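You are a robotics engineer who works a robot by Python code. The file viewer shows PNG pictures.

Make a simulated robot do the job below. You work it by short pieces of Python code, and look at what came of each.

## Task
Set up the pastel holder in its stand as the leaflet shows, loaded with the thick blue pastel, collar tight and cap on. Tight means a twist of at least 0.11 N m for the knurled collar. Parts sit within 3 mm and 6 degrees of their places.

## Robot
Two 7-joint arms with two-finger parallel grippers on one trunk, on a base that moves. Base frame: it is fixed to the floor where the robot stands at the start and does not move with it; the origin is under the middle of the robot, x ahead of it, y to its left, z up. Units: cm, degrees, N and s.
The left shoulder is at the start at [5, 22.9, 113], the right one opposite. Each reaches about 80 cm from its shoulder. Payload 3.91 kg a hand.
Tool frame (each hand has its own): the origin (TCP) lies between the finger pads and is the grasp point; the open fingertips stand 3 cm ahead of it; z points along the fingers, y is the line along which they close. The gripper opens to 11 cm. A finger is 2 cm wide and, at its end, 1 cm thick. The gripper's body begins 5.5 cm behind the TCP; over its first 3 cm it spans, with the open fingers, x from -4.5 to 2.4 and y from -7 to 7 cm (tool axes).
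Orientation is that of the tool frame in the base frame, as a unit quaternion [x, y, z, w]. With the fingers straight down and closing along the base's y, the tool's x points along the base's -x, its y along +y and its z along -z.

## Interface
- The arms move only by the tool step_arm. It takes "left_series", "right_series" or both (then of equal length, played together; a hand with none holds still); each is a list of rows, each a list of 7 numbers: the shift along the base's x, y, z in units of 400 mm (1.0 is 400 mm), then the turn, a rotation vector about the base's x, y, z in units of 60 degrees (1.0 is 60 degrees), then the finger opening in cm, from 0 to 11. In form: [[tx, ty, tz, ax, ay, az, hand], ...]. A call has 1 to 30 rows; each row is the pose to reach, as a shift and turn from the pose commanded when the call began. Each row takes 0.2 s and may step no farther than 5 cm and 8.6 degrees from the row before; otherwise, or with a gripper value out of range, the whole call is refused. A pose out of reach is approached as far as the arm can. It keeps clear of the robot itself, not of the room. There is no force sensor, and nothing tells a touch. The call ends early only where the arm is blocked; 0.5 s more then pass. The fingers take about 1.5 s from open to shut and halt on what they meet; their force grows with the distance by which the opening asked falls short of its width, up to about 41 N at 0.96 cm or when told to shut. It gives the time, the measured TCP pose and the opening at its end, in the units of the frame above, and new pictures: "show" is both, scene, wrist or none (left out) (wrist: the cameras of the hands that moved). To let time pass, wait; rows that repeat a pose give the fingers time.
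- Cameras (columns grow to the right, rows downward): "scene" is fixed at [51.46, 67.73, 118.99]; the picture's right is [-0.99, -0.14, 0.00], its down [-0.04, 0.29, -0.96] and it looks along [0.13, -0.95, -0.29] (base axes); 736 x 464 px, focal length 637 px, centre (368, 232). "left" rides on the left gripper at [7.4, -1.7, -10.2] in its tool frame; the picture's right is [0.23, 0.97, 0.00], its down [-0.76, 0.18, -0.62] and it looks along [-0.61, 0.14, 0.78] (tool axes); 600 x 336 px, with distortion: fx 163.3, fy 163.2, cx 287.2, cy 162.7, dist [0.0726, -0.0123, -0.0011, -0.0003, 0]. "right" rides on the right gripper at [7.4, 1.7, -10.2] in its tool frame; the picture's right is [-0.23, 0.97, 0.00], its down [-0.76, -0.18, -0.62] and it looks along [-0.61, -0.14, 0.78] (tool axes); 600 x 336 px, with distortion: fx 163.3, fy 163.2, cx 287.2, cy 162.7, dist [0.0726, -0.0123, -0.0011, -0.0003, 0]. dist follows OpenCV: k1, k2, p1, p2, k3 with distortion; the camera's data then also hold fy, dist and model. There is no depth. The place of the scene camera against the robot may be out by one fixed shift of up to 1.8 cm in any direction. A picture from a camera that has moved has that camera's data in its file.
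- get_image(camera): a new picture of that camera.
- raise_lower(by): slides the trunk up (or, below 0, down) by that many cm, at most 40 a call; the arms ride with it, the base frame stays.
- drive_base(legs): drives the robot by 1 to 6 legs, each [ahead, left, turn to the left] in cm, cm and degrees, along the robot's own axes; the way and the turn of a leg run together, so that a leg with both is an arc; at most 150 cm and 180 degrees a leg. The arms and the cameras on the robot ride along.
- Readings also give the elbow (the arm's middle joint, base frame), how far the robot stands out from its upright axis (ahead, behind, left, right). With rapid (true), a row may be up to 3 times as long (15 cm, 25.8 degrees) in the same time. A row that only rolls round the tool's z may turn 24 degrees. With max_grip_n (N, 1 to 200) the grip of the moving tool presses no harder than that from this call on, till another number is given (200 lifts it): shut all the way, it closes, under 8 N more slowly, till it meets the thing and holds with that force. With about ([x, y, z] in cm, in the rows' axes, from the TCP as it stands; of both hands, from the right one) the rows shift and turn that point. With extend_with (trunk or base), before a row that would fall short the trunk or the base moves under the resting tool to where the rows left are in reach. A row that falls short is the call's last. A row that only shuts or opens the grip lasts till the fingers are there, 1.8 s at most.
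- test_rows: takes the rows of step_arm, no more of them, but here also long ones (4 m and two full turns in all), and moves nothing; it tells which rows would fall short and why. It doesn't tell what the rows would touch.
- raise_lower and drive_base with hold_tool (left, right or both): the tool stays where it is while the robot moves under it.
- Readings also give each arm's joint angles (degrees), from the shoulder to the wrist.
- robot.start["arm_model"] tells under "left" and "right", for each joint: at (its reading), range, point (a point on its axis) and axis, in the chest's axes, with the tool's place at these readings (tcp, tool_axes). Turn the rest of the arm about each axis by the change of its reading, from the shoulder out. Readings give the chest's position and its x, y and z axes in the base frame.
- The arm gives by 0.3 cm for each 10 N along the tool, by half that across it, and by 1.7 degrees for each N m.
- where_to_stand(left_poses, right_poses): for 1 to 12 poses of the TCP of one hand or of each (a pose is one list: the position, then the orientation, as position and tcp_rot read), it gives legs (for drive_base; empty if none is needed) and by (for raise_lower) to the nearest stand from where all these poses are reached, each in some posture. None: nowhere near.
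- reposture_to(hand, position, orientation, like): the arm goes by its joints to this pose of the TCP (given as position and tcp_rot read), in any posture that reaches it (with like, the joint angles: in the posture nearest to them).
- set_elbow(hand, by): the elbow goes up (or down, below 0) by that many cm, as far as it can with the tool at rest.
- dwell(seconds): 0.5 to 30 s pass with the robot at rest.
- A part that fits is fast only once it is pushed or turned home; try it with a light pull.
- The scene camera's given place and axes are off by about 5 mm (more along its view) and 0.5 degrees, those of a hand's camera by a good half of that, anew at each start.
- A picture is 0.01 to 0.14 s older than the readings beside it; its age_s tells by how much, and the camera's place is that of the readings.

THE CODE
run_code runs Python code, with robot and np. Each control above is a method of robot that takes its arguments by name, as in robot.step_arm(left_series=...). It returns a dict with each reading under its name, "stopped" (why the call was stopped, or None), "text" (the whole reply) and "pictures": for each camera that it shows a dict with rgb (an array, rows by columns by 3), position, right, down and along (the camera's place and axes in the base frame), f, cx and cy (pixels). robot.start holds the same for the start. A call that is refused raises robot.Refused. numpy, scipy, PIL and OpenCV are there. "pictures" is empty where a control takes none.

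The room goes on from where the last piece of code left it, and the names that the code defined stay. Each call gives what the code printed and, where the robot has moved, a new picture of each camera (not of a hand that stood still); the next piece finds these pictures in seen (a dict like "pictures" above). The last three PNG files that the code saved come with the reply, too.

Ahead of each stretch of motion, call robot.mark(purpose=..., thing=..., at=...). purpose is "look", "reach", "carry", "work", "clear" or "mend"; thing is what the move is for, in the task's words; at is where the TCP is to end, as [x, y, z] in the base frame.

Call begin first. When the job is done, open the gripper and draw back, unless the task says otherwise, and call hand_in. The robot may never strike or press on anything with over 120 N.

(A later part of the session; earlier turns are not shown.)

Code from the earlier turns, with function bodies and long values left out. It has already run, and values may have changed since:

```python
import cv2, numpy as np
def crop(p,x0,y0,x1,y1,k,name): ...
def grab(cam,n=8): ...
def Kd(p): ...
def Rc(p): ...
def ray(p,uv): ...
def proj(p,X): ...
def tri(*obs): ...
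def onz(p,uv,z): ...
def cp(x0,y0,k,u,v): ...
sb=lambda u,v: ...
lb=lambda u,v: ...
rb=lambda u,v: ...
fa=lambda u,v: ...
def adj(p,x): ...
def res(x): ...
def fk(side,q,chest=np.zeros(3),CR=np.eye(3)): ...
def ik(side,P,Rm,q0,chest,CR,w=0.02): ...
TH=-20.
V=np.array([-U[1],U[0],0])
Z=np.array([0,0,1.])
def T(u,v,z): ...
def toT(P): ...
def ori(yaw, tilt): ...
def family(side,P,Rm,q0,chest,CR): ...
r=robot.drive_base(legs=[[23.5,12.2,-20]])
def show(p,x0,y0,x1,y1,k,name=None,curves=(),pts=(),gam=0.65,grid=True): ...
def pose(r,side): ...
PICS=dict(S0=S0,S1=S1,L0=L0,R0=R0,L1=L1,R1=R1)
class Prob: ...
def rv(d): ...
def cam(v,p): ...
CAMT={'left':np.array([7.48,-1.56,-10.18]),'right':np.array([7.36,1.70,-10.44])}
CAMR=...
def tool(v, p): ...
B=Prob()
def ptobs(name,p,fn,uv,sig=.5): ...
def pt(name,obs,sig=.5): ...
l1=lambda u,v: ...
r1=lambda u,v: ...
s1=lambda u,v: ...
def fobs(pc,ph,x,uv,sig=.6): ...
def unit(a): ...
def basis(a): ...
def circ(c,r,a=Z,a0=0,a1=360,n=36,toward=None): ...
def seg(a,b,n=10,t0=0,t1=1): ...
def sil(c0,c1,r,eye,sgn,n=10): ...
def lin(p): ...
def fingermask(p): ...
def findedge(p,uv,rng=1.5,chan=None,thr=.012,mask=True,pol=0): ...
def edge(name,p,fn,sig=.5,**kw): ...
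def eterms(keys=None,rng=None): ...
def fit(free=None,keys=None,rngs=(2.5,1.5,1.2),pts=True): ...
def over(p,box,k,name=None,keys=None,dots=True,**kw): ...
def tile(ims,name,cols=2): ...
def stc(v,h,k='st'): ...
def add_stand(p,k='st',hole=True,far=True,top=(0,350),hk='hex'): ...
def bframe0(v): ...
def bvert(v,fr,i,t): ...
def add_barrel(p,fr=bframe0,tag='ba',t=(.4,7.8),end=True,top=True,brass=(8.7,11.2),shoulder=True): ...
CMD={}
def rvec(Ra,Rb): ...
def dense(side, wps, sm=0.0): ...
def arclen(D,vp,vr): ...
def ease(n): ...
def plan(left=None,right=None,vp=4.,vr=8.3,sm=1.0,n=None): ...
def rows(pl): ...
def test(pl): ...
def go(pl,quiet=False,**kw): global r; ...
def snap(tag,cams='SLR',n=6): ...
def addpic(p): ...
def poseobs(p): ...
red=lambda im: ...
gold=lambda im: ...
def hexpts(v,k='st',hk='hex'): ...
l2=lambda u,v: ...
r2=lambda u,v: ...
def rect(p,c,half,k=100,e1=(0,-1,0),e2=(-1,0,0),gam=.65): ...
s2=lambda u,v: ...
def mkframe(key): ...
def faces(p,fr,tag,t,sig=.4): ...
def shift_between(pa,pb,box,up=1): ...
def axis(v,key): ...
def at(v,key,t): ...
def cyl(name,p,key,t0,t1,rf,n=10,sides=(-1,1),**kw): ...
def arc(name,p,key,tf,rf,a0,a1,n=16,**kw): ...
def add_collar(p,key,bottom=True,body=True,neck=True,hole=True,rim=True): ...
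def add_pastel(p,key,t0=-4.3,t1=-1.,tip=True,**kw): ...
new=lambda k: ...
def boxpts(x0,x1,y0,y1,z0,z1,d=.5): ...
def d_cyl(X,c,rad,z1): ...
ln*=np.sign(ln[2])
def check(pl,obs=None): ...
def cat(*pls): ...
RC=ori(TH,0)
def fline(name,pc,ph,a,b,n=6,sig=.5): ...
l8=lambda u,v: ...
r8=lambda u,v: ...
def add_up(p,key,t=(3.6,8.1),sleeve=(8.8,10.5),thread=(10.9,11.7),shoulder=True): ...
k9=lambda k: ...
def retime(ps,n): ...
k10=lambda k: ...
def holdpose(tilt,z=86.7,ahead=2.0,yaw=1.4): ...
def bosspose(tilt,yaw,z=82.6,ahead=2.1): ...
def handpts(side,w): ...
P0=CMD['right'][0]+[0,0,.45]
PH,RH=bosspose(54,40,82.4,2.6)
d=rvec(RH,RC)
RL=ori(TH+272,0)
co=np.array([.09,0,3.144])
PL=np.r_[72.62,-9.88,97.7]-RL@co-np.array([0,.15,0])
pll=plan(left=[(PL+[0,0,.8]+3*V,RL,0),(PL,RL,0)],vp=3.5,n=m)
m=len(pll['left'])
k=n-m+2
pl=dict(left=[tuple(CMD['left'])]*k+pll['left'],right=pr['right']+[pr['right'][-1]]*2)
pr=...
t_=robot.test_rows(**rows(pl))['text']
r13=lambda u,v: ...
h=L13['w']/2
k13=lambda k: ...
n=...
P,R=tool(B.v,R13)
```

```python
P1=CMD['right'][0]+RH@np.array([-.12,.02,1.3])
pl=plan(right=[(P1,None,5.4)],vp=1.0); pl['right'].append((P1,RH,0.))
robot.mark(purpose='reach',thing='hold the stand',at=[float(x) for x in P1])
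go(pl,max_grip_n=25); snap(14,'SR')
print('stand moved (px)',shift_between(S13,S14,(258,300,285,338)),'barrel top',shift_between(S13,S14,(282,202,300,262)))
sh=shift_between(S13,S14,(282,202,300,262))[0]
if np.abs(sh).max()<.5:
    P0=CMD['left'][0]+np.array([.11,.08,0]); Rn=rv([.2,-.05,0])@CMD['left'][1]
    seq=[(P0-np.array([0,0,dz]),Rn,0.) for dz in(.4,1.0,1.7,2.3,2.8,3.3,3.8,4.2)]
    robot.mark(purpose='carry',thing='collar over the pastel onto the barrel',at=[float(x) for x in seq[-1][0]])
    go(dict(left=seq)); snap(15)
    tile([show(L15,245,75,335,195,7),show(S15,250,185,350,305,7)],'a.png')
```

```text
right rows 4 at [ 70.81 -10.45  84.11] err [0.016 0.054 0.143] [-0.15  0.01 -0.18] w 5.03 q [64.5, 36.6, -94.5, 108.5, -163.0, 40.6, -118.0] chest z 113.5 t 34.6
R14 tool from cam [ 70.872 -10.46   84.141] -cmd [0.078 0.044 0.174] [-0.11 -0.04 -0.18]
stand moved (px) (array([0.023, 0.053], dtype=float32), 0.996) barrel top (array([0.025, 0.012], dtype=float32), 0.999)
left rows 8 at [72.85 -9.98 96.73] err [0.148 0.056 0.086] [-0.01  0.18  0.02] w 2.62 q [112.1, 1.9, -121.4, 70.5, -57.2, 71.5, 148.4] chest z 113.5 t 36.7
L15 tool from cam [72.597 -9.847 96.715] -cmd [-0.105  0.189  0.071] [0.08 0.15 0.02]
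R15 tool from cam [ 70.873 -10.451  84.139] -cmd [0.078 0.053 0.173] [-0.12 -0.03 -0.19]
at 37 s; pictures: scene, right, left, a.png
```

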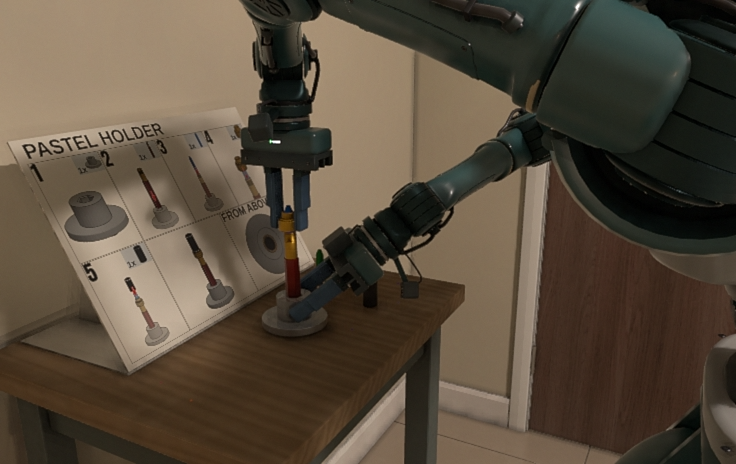

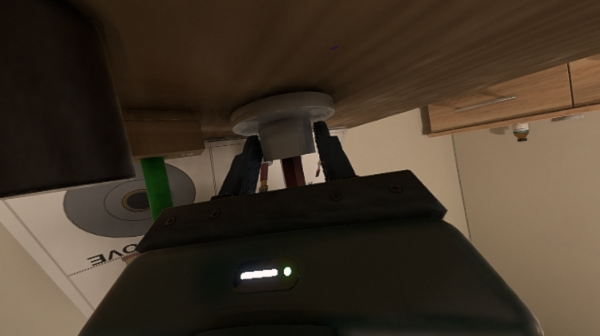

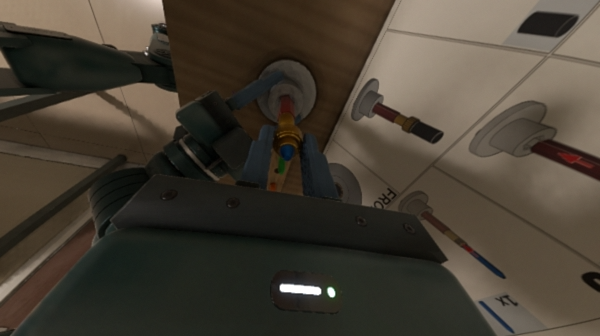

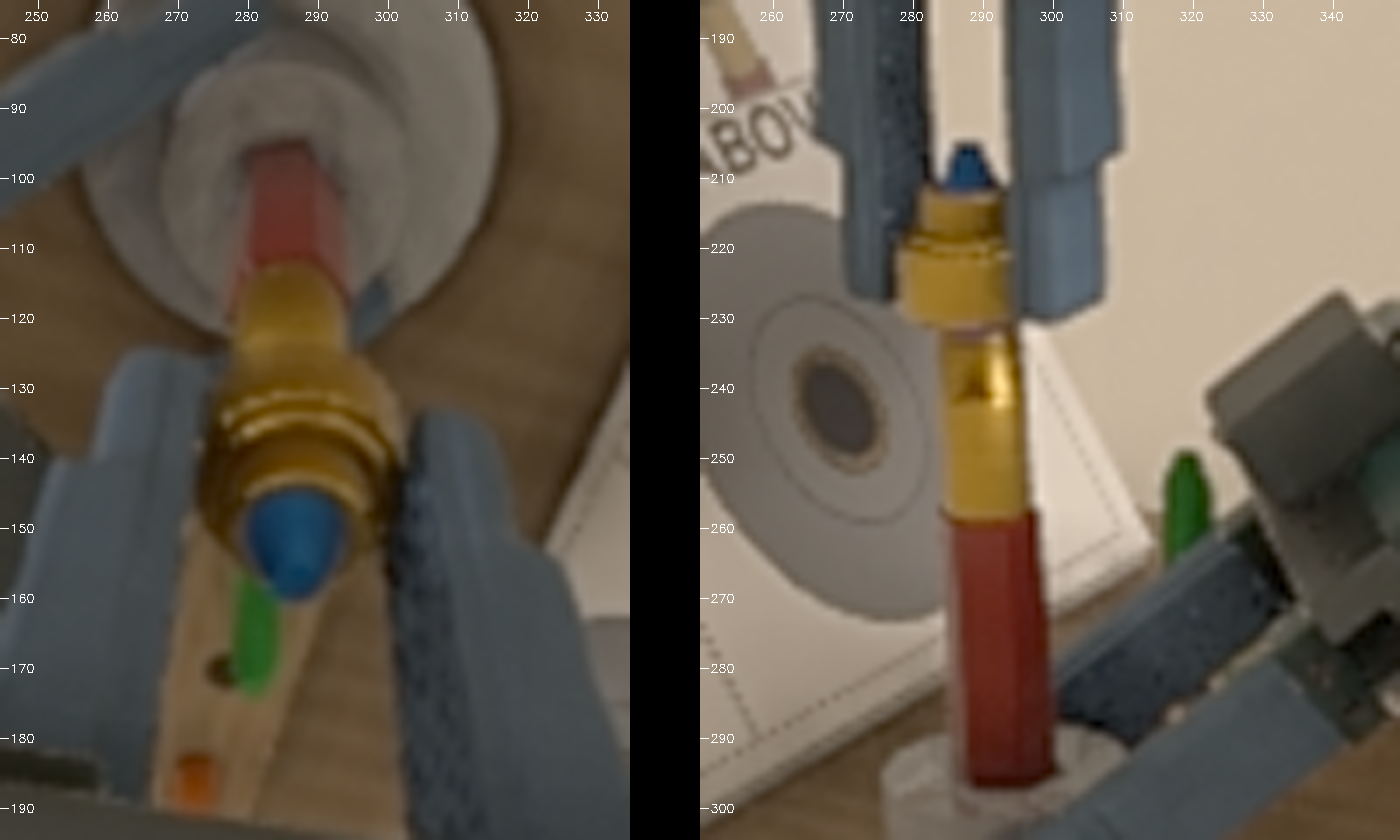

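```python
print(r['right_width'])
poseobs(L15)
edge('st_disc',L15,lambda v,e:circ(stc(v,v['std'][1]),v['std'][0],Z,-140,140,50,e)); edge('st_top',L15,lambda v,e:circ(stc(v,v['std'][3]),v['std'][2],Z,-130,130,30,e))
B.add('b15',B.v['b13']+[0,0,0,.9,0,0],[.1,.1,.02,2,2,3]); B.terms.append(('b15inhole',lambda v:(at(v,'b15',1.5)[:2]-v['st'])/.03))
add_up(S15,'b15'); add_up(L15,'b15',t=(3.8,8.1),shoulder=False,sleeve=(9.2,11),thread=None); add_up(R15,'b15',t=(3.3,5.5),shoulder=False,sleeve=None,thread=None)
for sg in(-1,1): edge('st_sil%d'%sg,R15,lambda v,e,sg=sg:sil(stc(v,3),stc(v,4),v['std'][2],e,sg,4),mask=False)
edge('st_top',R15,lambda v,e:circ(stc(v,v['std'][3]),v['std'][2],Z,-70,70,20,e)); edge('st_bot',R15,lambda v,e:circ(stc(v,0),v['std'][0],Z,-65,65,30,e)); poseobs(R15)
B.add('c15',[72.9,-9.85,93.55,0,0],[.4,.4,.4,.5,.5]); arc('bot',L15,'c15',lambda v:0,lambda v:v['cd'][0],-75,-30); arc('bot2',L15,'c15',lambda v:0,lambda v:v['cd'][0],30,75)
def collar_scene(p,key):
    cyl('neck',p,key,1.75,2.3,lambda v:v['cd'][2],4,mask=False); arc('bot',p,key,lambda v:0,lambda v:v['cd'][0],-60,20,10,mask=False); cyl('body',p,key,.15,1.1,lambda v:v['cd'][0],6,sides=(-1,),mask=False)
collar_scene(S15,'c15')
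P,R=tool(B.v,L13); B.add('cin',R.T@(B.v['c13'][:3]-P),.1)
def intool(key,p): B.terms.append((key+'tool',lambda v:(tool(v,p)[1].T@(v[key][:3]-tool(v,p)[0])-v['cin'])/.015))
intool('c13',L13); intool('c15',L15); intool('c9',L9)
def lfing(S_,L_):
    h=L_['w']/2; fline('a',S_,L_,[1,h+.97,1],[1,h+.97,2.6],sig=1); fline('b',S_,L_,[-1,-h-.97,1],[-1,-h-.97,2.6],sig=1); fline('c',S_,L_,[-1,h,-3],[-1,h,0],sig=1); fline('d',S_,L_,[1,-h,-3],[1,-h,0],sig=1)
lfing(S15,L15)
k15=lambda k:k.endswith('15')
fit(['e_L15','e_R15'],keys=lambda k:k15(k) and k.startswith('st'),rngs=(4,2)); fit(['e_L15','e_R15','c15','b15'],keys=k15,rngs=(3,2,1.5)); tm=fit(rngs=(1.3,1.2))
for n in('st','b13','b15','c13','c15','cin'): print(n,B.v[n],B.sd[n].round(2))
print('mouth',at(B.v,'b15',B.v['bad'][2])); P,R=tool(B.v,L15); print(P-CMD['left'][0])
tile([over(L15,(252,60,325,165),9),over(S15,(262,185,320,300),9)],'a.png'); over(R15,(225,80,365,190),9,'b.png')
```

```text
5.03
st [72.636 -9.799] [0.02 0.02]
b13 [72.634 -9.774 81.192 -0.171 -0.132  3.637] [0.03 0.04 0.02 0.19 0.36 1.59]
b15 [72.642 -9.769 81.201  0.808  0.055  5.133] [0.03 0.04 0.02 0.2  0.42 1.47]
c13 [72.484 -9.909 97.749  0.837  1.252] [0.03 0.04 0.03 0.57 0.61]
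c15 [72.97  -9.76  93.55   0.229  0.168] [0.03 0.04 0.04 0.46 0.49]
cin [0.135 0.079 3.139] [0.03 0.02 0.03]
mouth [72.811 -9.757 93.133]
[0.148 0.152 0.048]
at 37 s; pictures: a.png, b.png
```

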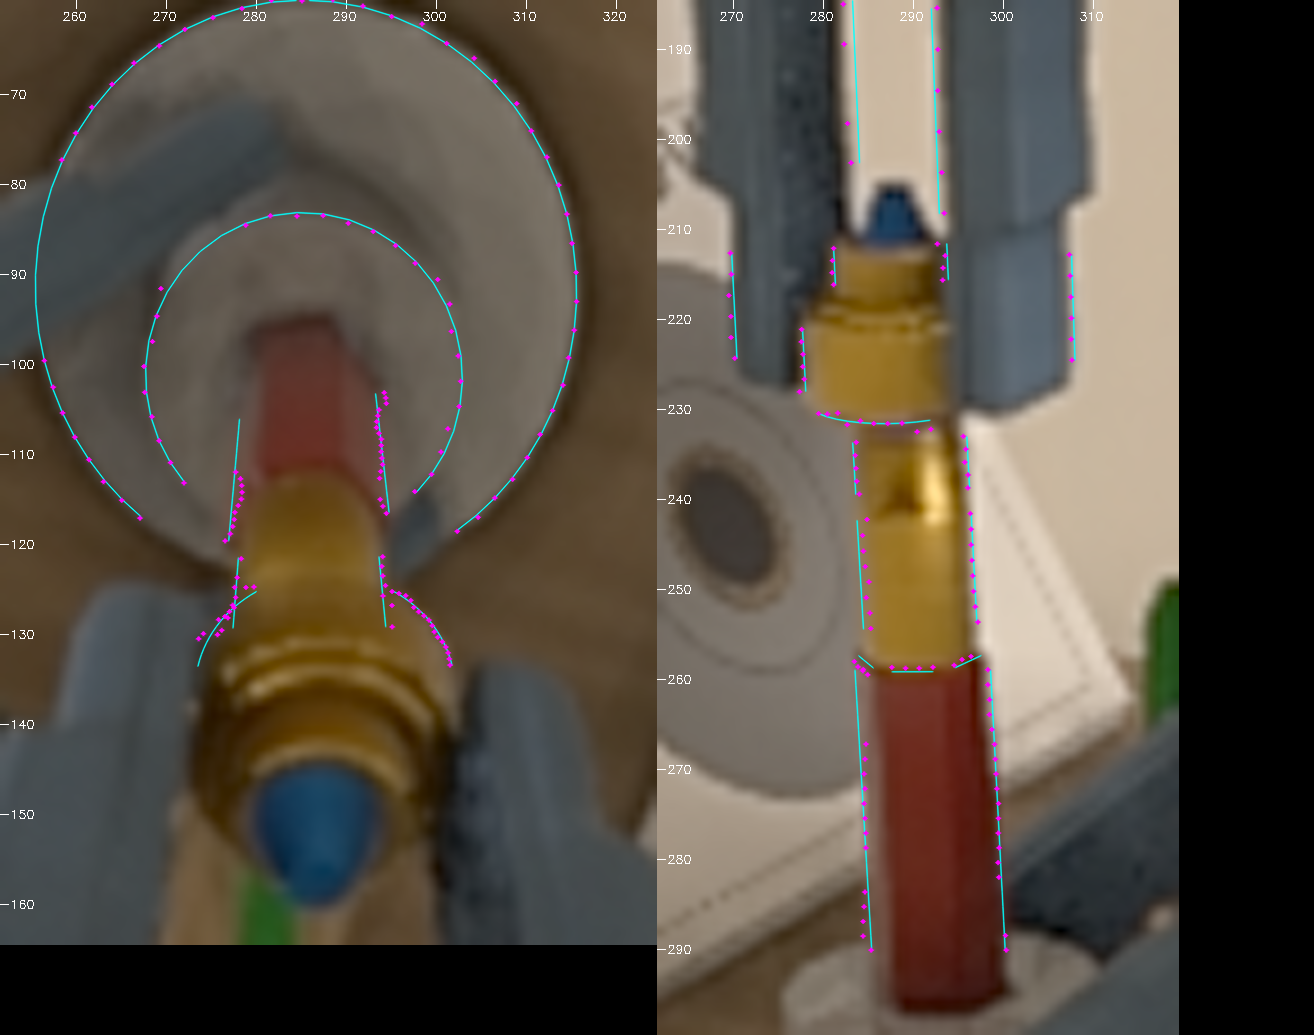

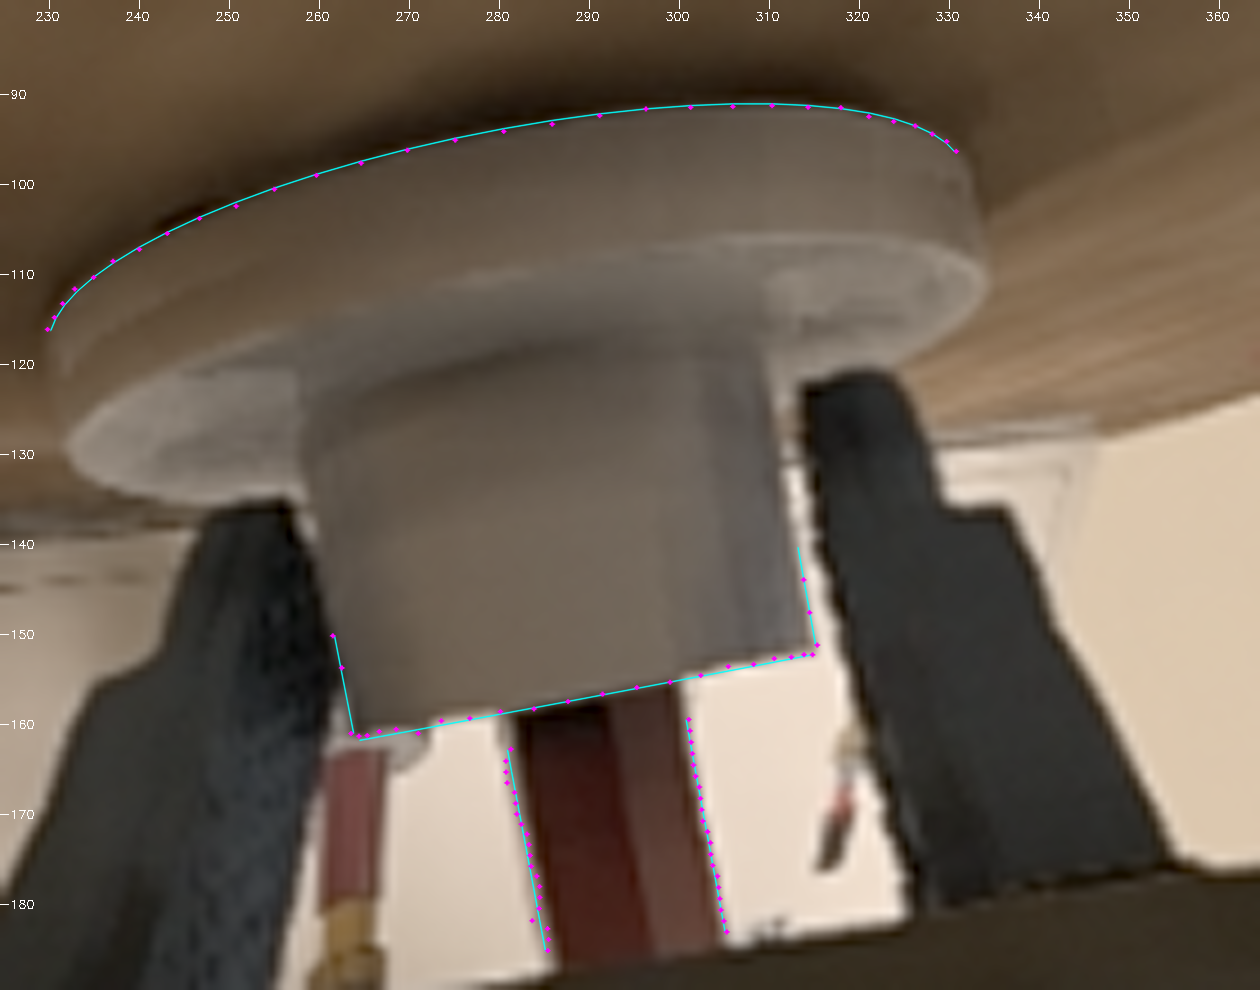

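```python
P0=CMD['left'][0].copy(); Rn=CMD['left'][1]
seq=[(P0+np.array([dx,-.02,-dz]),Rn,0.) for dx,dz in((-.15,.05),(-.27,.15),(-.28,.35),(-.28,.55),(-.28,.75))]
robot.mark(purpose='carry',thing='collar onto the barrel thread',at=[float(x) for x in seq[-1][0]])
go(dict(left=seq)); snap(16)
print('hand',shift_between(S15,S16,(262,140,315,175)),'collar',shift_between(S15,S16,(276,212,296,232)),'tip vs start',shift_between(S13,S16,(284,202,297,211)),'barrel vs start',shift_between(S13,S16,(282,243,302,275)),'collar in fingers',shift_between(L15,L16,(274,126,300,143)))
tile([show(L16,245,75,335,195,7),show(S16,250,185,350,305,7)],'a.png')
```

```text
left rows 5 at [72.53 -9.87 96.39] err [0.108 0.186 0.496] [-0.29 -0.02  0.02] w 2.63 q [112.2, 2.0, -121.5, 71.9, -57.6, 70.4, 149.5] chest z 113.51 t 38.0
L16 tool from cam [72.213 -9.816 96.349] -cmd [-0.209  0.24   0.455] [-0.2  -0.01  0.  ]
R16 tool from cam [ 70.873 -10.451  84.138] -cmd [0.078 0.053 0.172] [-0.12 -0.03 -0.19]
hand (array([3.593, 3.135], dtype=float32), 0.988) collar (array([3.146, 2.511], dtype=float32), 0.897) tip vs start (array([1.396, 0.672], dtype=float32), 0.645) barrel vs start (array([ 0.408, -0.066], dtype=float32), 0.991) collar in fingers (array([-0.15 ,  0.006], dtype=float32), 0.934)
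at 38 s; pictures: scene, left, a.png
```

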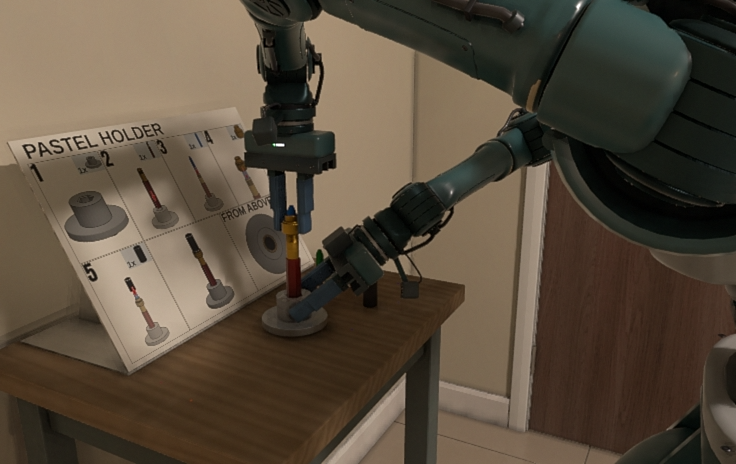

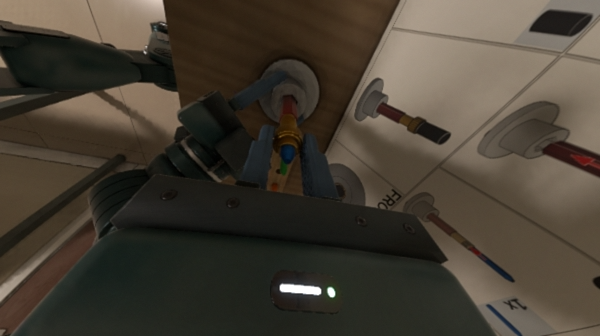

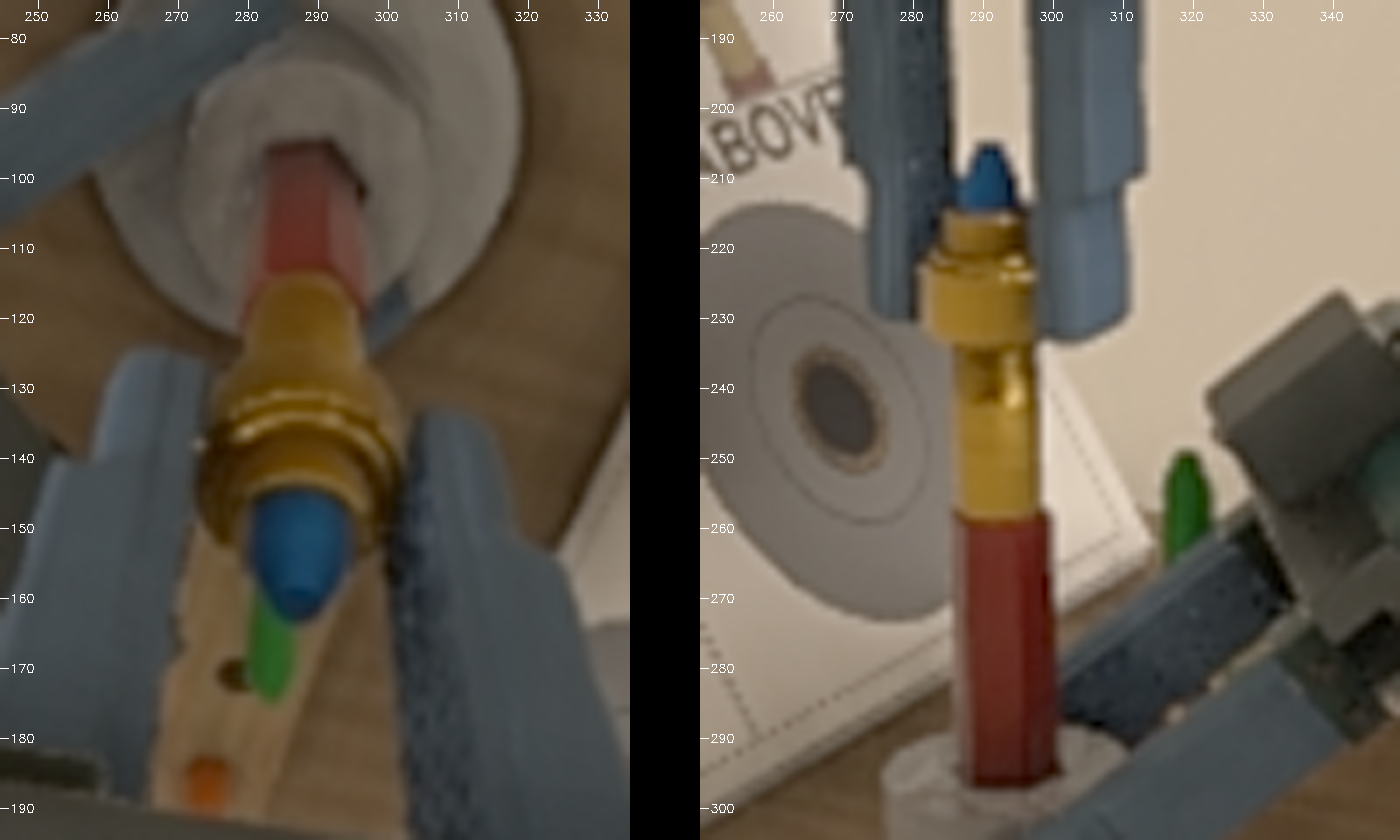

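```python
def measure(tag,prev_b,prev_c,dc=(0,0,0)):
    S_,L_,R_=[globals()[c+str(tag)] for c in 'SLR']; b='b%s'%tag; c='c%s'%tag
    B.terms.append(('read@'+L_['id'],lambda v:(tool(v,L_)[0]-L_['P'])/.12))
    edge('st_disc',L_,lambda v,e:circ(stc(v,v['std'][1]),v['std'][0],Z,-140,140,50,e)); edge('st_top',L_,lambda v,e:circ(stc(v,v['std'][3]),v['std'][2],Z,-130,130,30,e))
    B.add(b,B.v[prev_b],[.1,.1,.02,2,2,3]); B.terms.append((b+'inhole',lambda v:(at(v,b,1.5)[:2]-v['st'])/.03))
    add_up(S_,b,thread=None); add_up(L_,b,t=(3.8,8.1),shoulder=False,sleeve=(9.2,10.6),thread=None); add_up(R_,b,t=(3.3,5.5),shoulder=False,sleeve=None,thread=None)
    B.v['e_'+R_['id']][:]=B.v['e_R15']
    edge('st_top',R_,lambda v,e:circ(stc(v,v['std'][3]),v['std'][2],Z,-70,70,20,e)); edge('st_bot',R_,lambda v,e:circ(stc(v,0),v['std'][0],Z,-65,65,30,e))
    B.add(c,B.v[prev_c]+np.r_[dc,0,0],[.4,.4,.4,.5,.5]); collar_scene(S_,c); intool(c,L_); lfing(S_,L_)
    kk=lambda k:k.endswith('S%s'%tag) or k.endswith('L%s'%tag) or k.endswith('R%s'%tag)
    fit(['e_'+L_['id'],'e_'+R_['id']],keys=lambda k:kk(k) and k.startswith('st'),rngs=(4,2)); fit(['e_'+L_['id'],'e_'+R_['id'],b,c],keys=kk,rngs=(3,2,1.5,1.2))
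    m=at(B.v,b,B.v['bad'][2]); print(b,B.v[b],'mouth',m,c,B.v[c],'offset',B.v[c][:3]-m,'tool-cmd',tool(B.v,L_)[0]-CMD['left'][0])
measure(16,'b13','c15',(-.38,0,-.37))
tile([over(L16,(262,85,315,168),12),over(S16,(270,195,315,275),12,dots=False)],'a.png')
# the leaflet's finished holder, rectified from the closest picture
e1=unit(B.v['leafBR']-B.v['leafBL']); e2=-np.cross(ln,e1); e2*=-np.sign(e2[2])
tile([rect(p,B.v['leafBL']+e1*18.6-e2*7,7,45,e1,e2) for p in(R8,L16,L4)]+[rect(L16,B.v['leafBL']+e1*36-e2*19,7,45,e1,e2),rect(L10,B.v['leafBL']+e1*6-e2*7,7,45,e1,e2),rect(L16,B.v['leafBL']+e1*26-e2*19,7,45,e1,e2)],'b.png',3)
```

```text
b16 [72.667 -9.773 81.2   -0.777 -0.249  6.024] mouth [72.505 -9.825 93.132] c16 [72.55  -9.785 93.223  0.435  0.166] offset [0.045 0.04  0.09 ] tool-cmd [-0.002  0.168  0.465]
at 38 s; pictures: a.png, b.png
```

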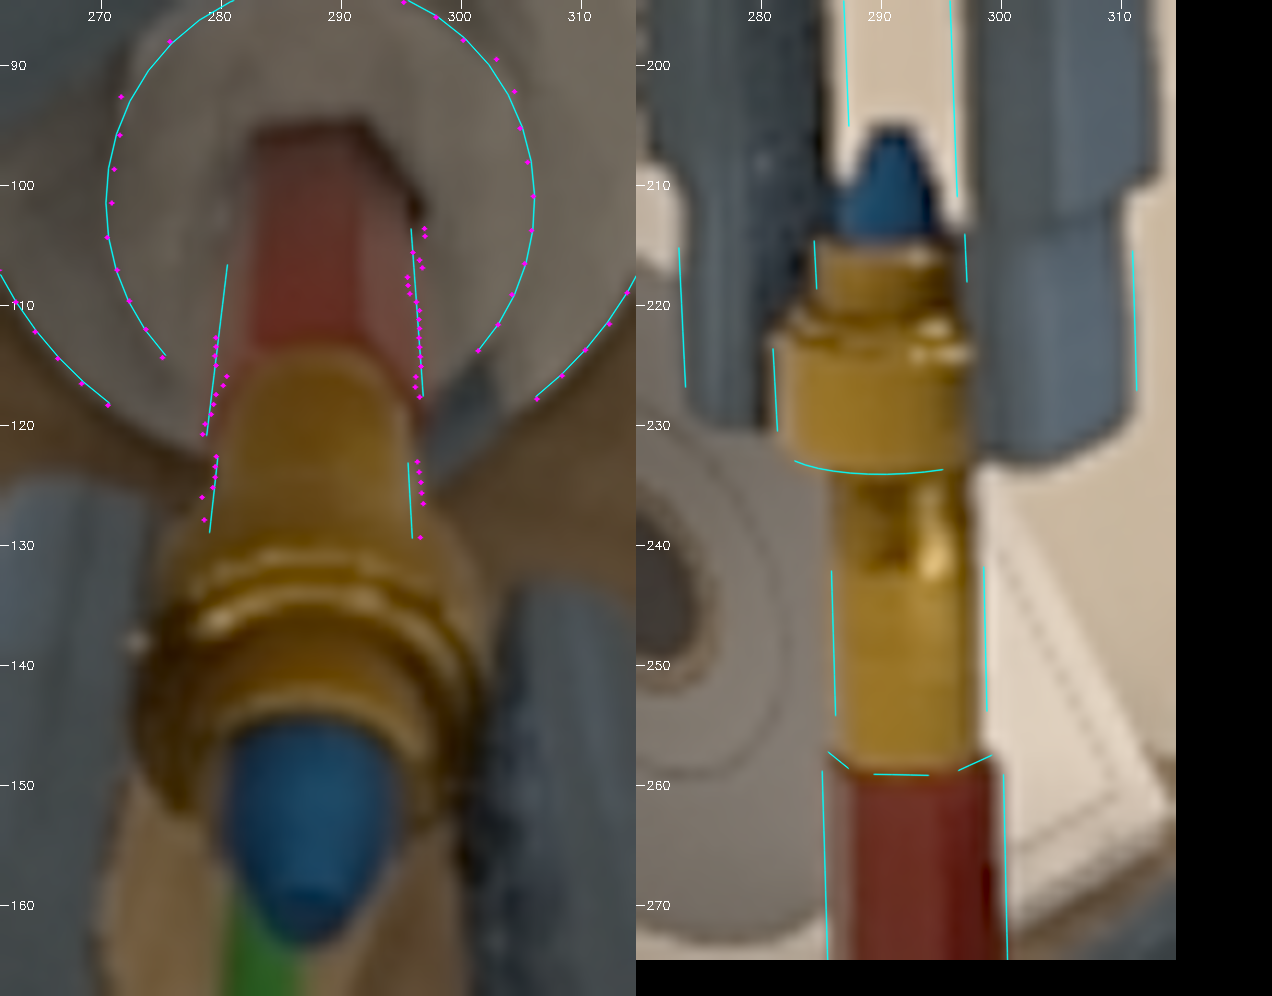

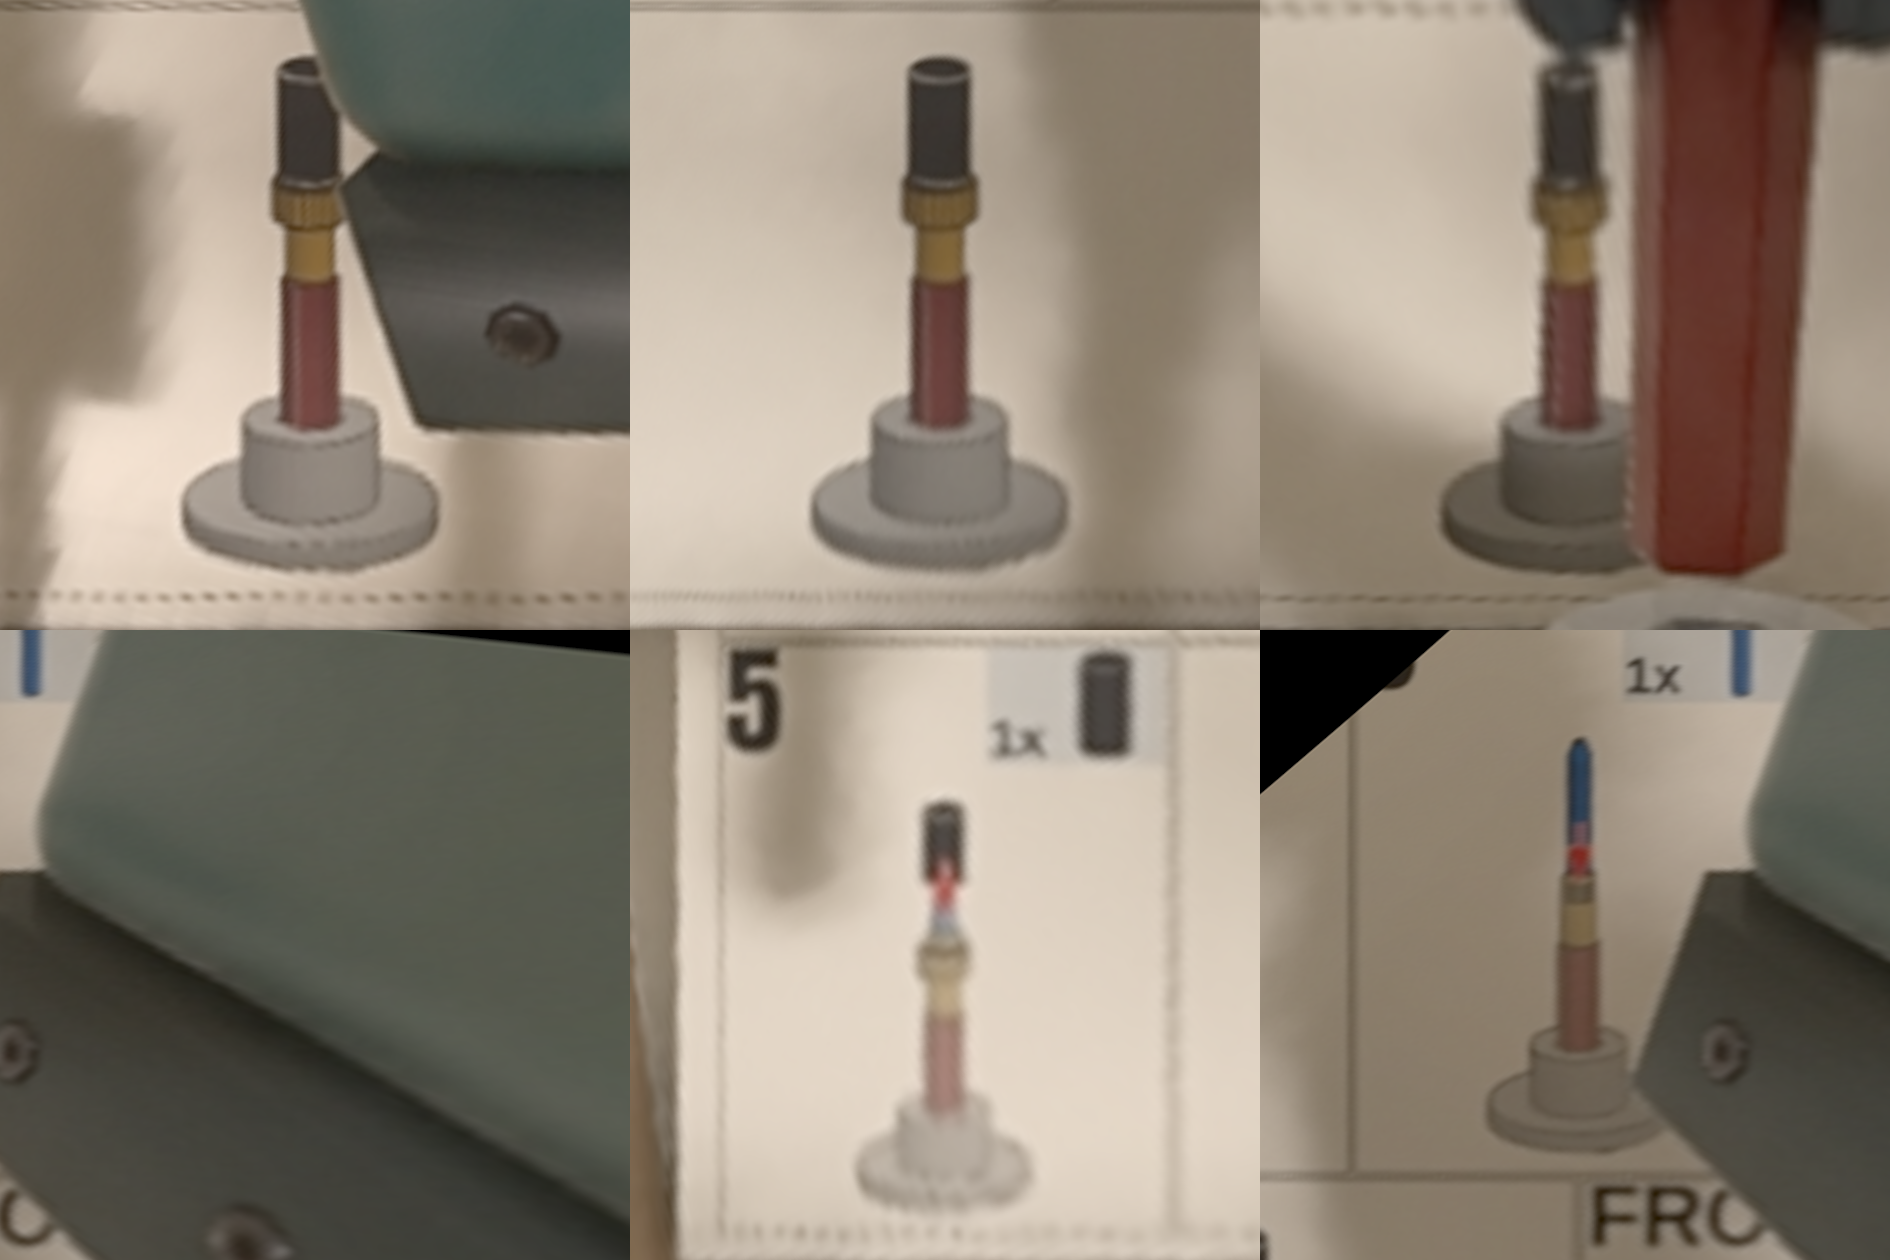

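```python
CO=np.array([.11,0,3.14])
def screw(deg,dz,step=8.3,dxy=(0,0),w=0.,n=None):
    P,R,_=CMD['left']; c=P+R@CO; N=n or 1
    while ease(N)[1]*abs(deg)>step: N+=1
    out=[]
    for t in ease(N)[0]:
        Rt=rv([0,0,-deg*t])@R; ct=c+np.array([dxy[0],dxy[1],0])*min(1,2*t)-np.array([0,0,dz*t]); out.append((ct-Rt@CO,Rt,w))
    return dict(left=out)
pl=screw(60,0.1,dxy=(.03,-.03)); print(robot.test_rows(**rows(pl))['text'])
robot.mark(purpose='work',thing='screw the knurled collar on',at=[float(x) for x in pl['left'][-1][0]])
go(pl); snap(17)
tile([show(L17,245,75,335,195,7),show(S17,250,185,350,305,7)],'a.png')
```

```text
every row is in reach
left rows 9 at [72.33 -9.79 95.91] err [-0.04   0.206  0.116] [0.16 0.34 0.06] w 2.62 q [107.4, 4.3, -114.5, 72.0, -65.5, 74.8, 92.2] chest z 113.5 t 40.1
L17 tool from cam [72.194 -9.535 95.838] -cmd [-0.176  0.461  0.044] [0.07 0.24 0.06]
R17 tool from cam [ 70.873 -10.455  84.137] -cmd [0.079 0.049 0.17 ] [-0.12 -0.02 -0.21]
at 40 s; pictures: scene, left, a.png
```

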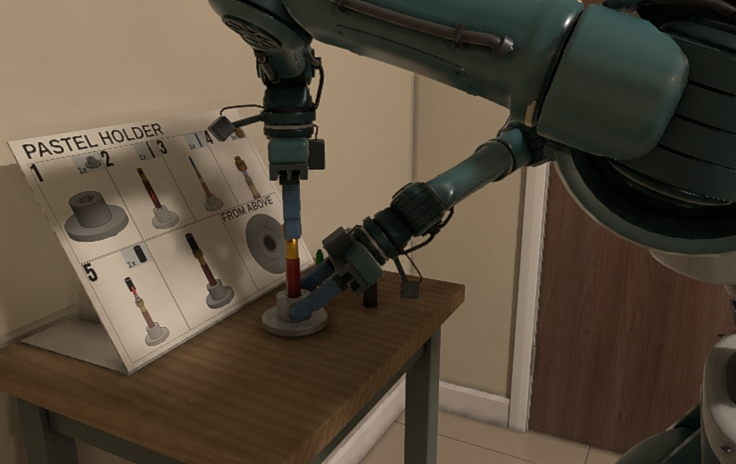

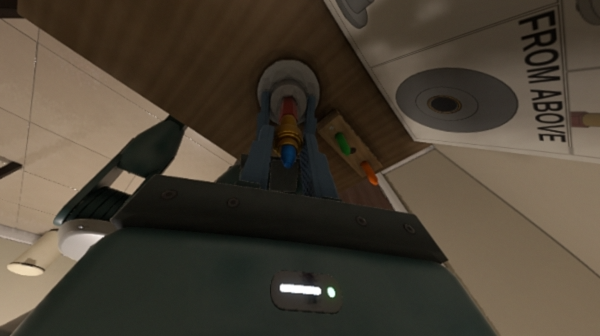

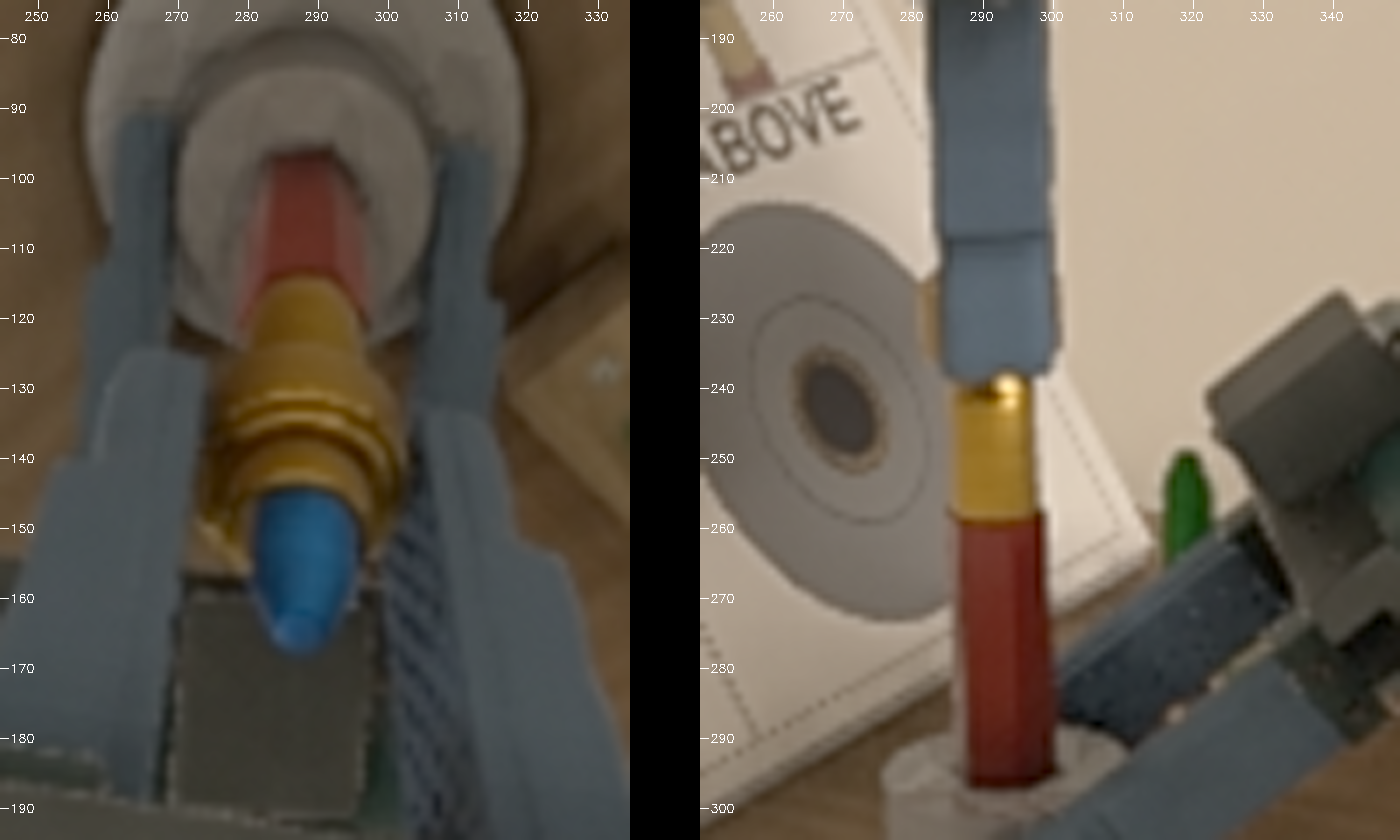

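```python
P0,Rn,_=CMD['left']; seq=[(P0+np.array([.02*k,-.025*k,-.2*k]),Rn,0.) for k in(1,2,3)]
robot.mark(purpose='work',thing='press the collar onto its thread',at=[float(x) for x in seq[-1][0]])
go(dict(left=seq)); snap(18)
print('hand',shift_between(S17,S18,(266,130,328,185)),'collar in fingers',shift_between(L17,L18,(274,126,300,143)))
tile([show(L18,245,75,335,195,7),show(S18,250,185,350,305,7)],'a.png')
```

```text
left rows 3 at [72.48 -9.82 95.48] err [0.05  0.251 0.286] [0.06 0.21 0.17] w 2.62 q [107.0, 4.1, -114.7, 71.7, -65.7, 74.5, 92.3] chest z 113.51 t 40.9
L18 tool from cam [72.229 -9.53  95.403] -cmd [-0.201  0.541  0.209] [0.19 0.17 0.11]
R18 tool from cam [ 70.874 -10.456  84.136] -cmd [0.079 0.048 0.17 ] [-0.12 -0.02 -0.21]
hand (array([0.114, 2.371], dtype=float32), 0.992) collar in fingers (array([0.031, 0.359], dtype=float32), 0.954)
at 41 s; pictures: scene, left, a.png
```

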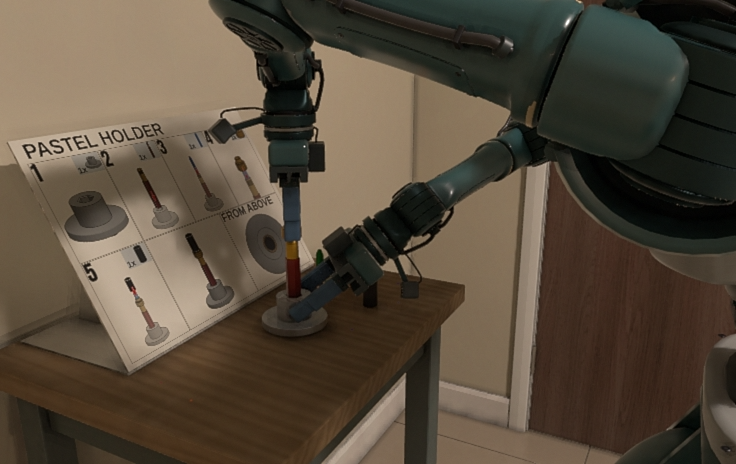

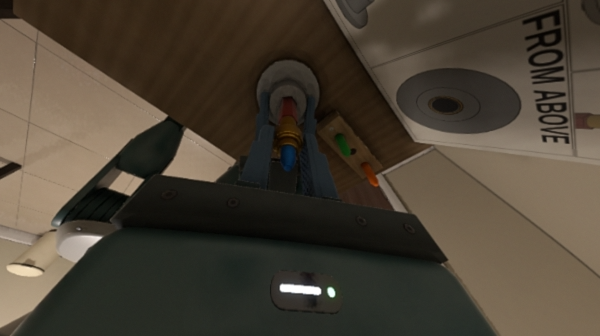

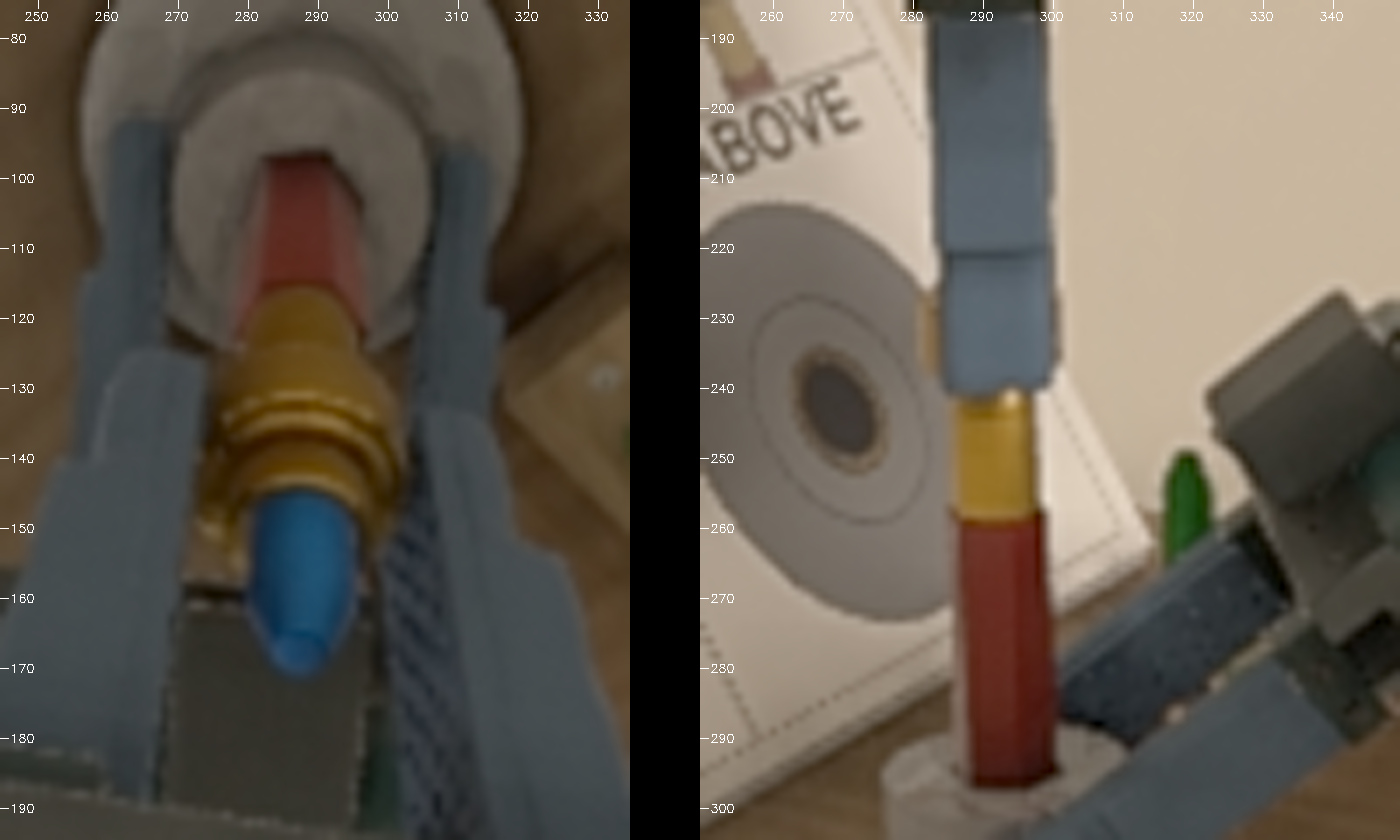

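```python
pl=screw(250,0.15,step=16,dxy=(0,-.03)); t_=robot.test_rows(**rows(pl))['text']; print(t_)
if 'every row' in t_:
    robot.mark(purpose='work',thing='screw the knurled collar on',at=[float(x) for x in pl['left'][-1][0]])
    try: go(pl)
    except robot.Refused as ex: print('refused',ex); go(pl,rapid=True)
    snap(19)
    tile([show(L19,245,75,335,195,7),show(S19,250,185,350,305,7)],'a.png')
```

```text
every row is in reach
left rows 18 at [ 72.68 -10.11  95.38] err [0.066 0.067 0.336] [-0.42 -0.11  0.2 ] w 2.62 q [96.8, 7.0, -99.1, 71.2, -80.8, 84.2, -155.0] chest z 113.54 t 44.9
L19 tool from cam [ 72.546 -10.048  95.416] -cmd [-0.068  0.129  0.372] [-0.34 -0.01  0.2 ]
R19 tool from cam [ 70.875 -10.454  84.138] -cmd [0.081 0.05  0.171] [-0.12 -0.03 -0.25]
at 45 s; pictures: scene, left, a.png
```

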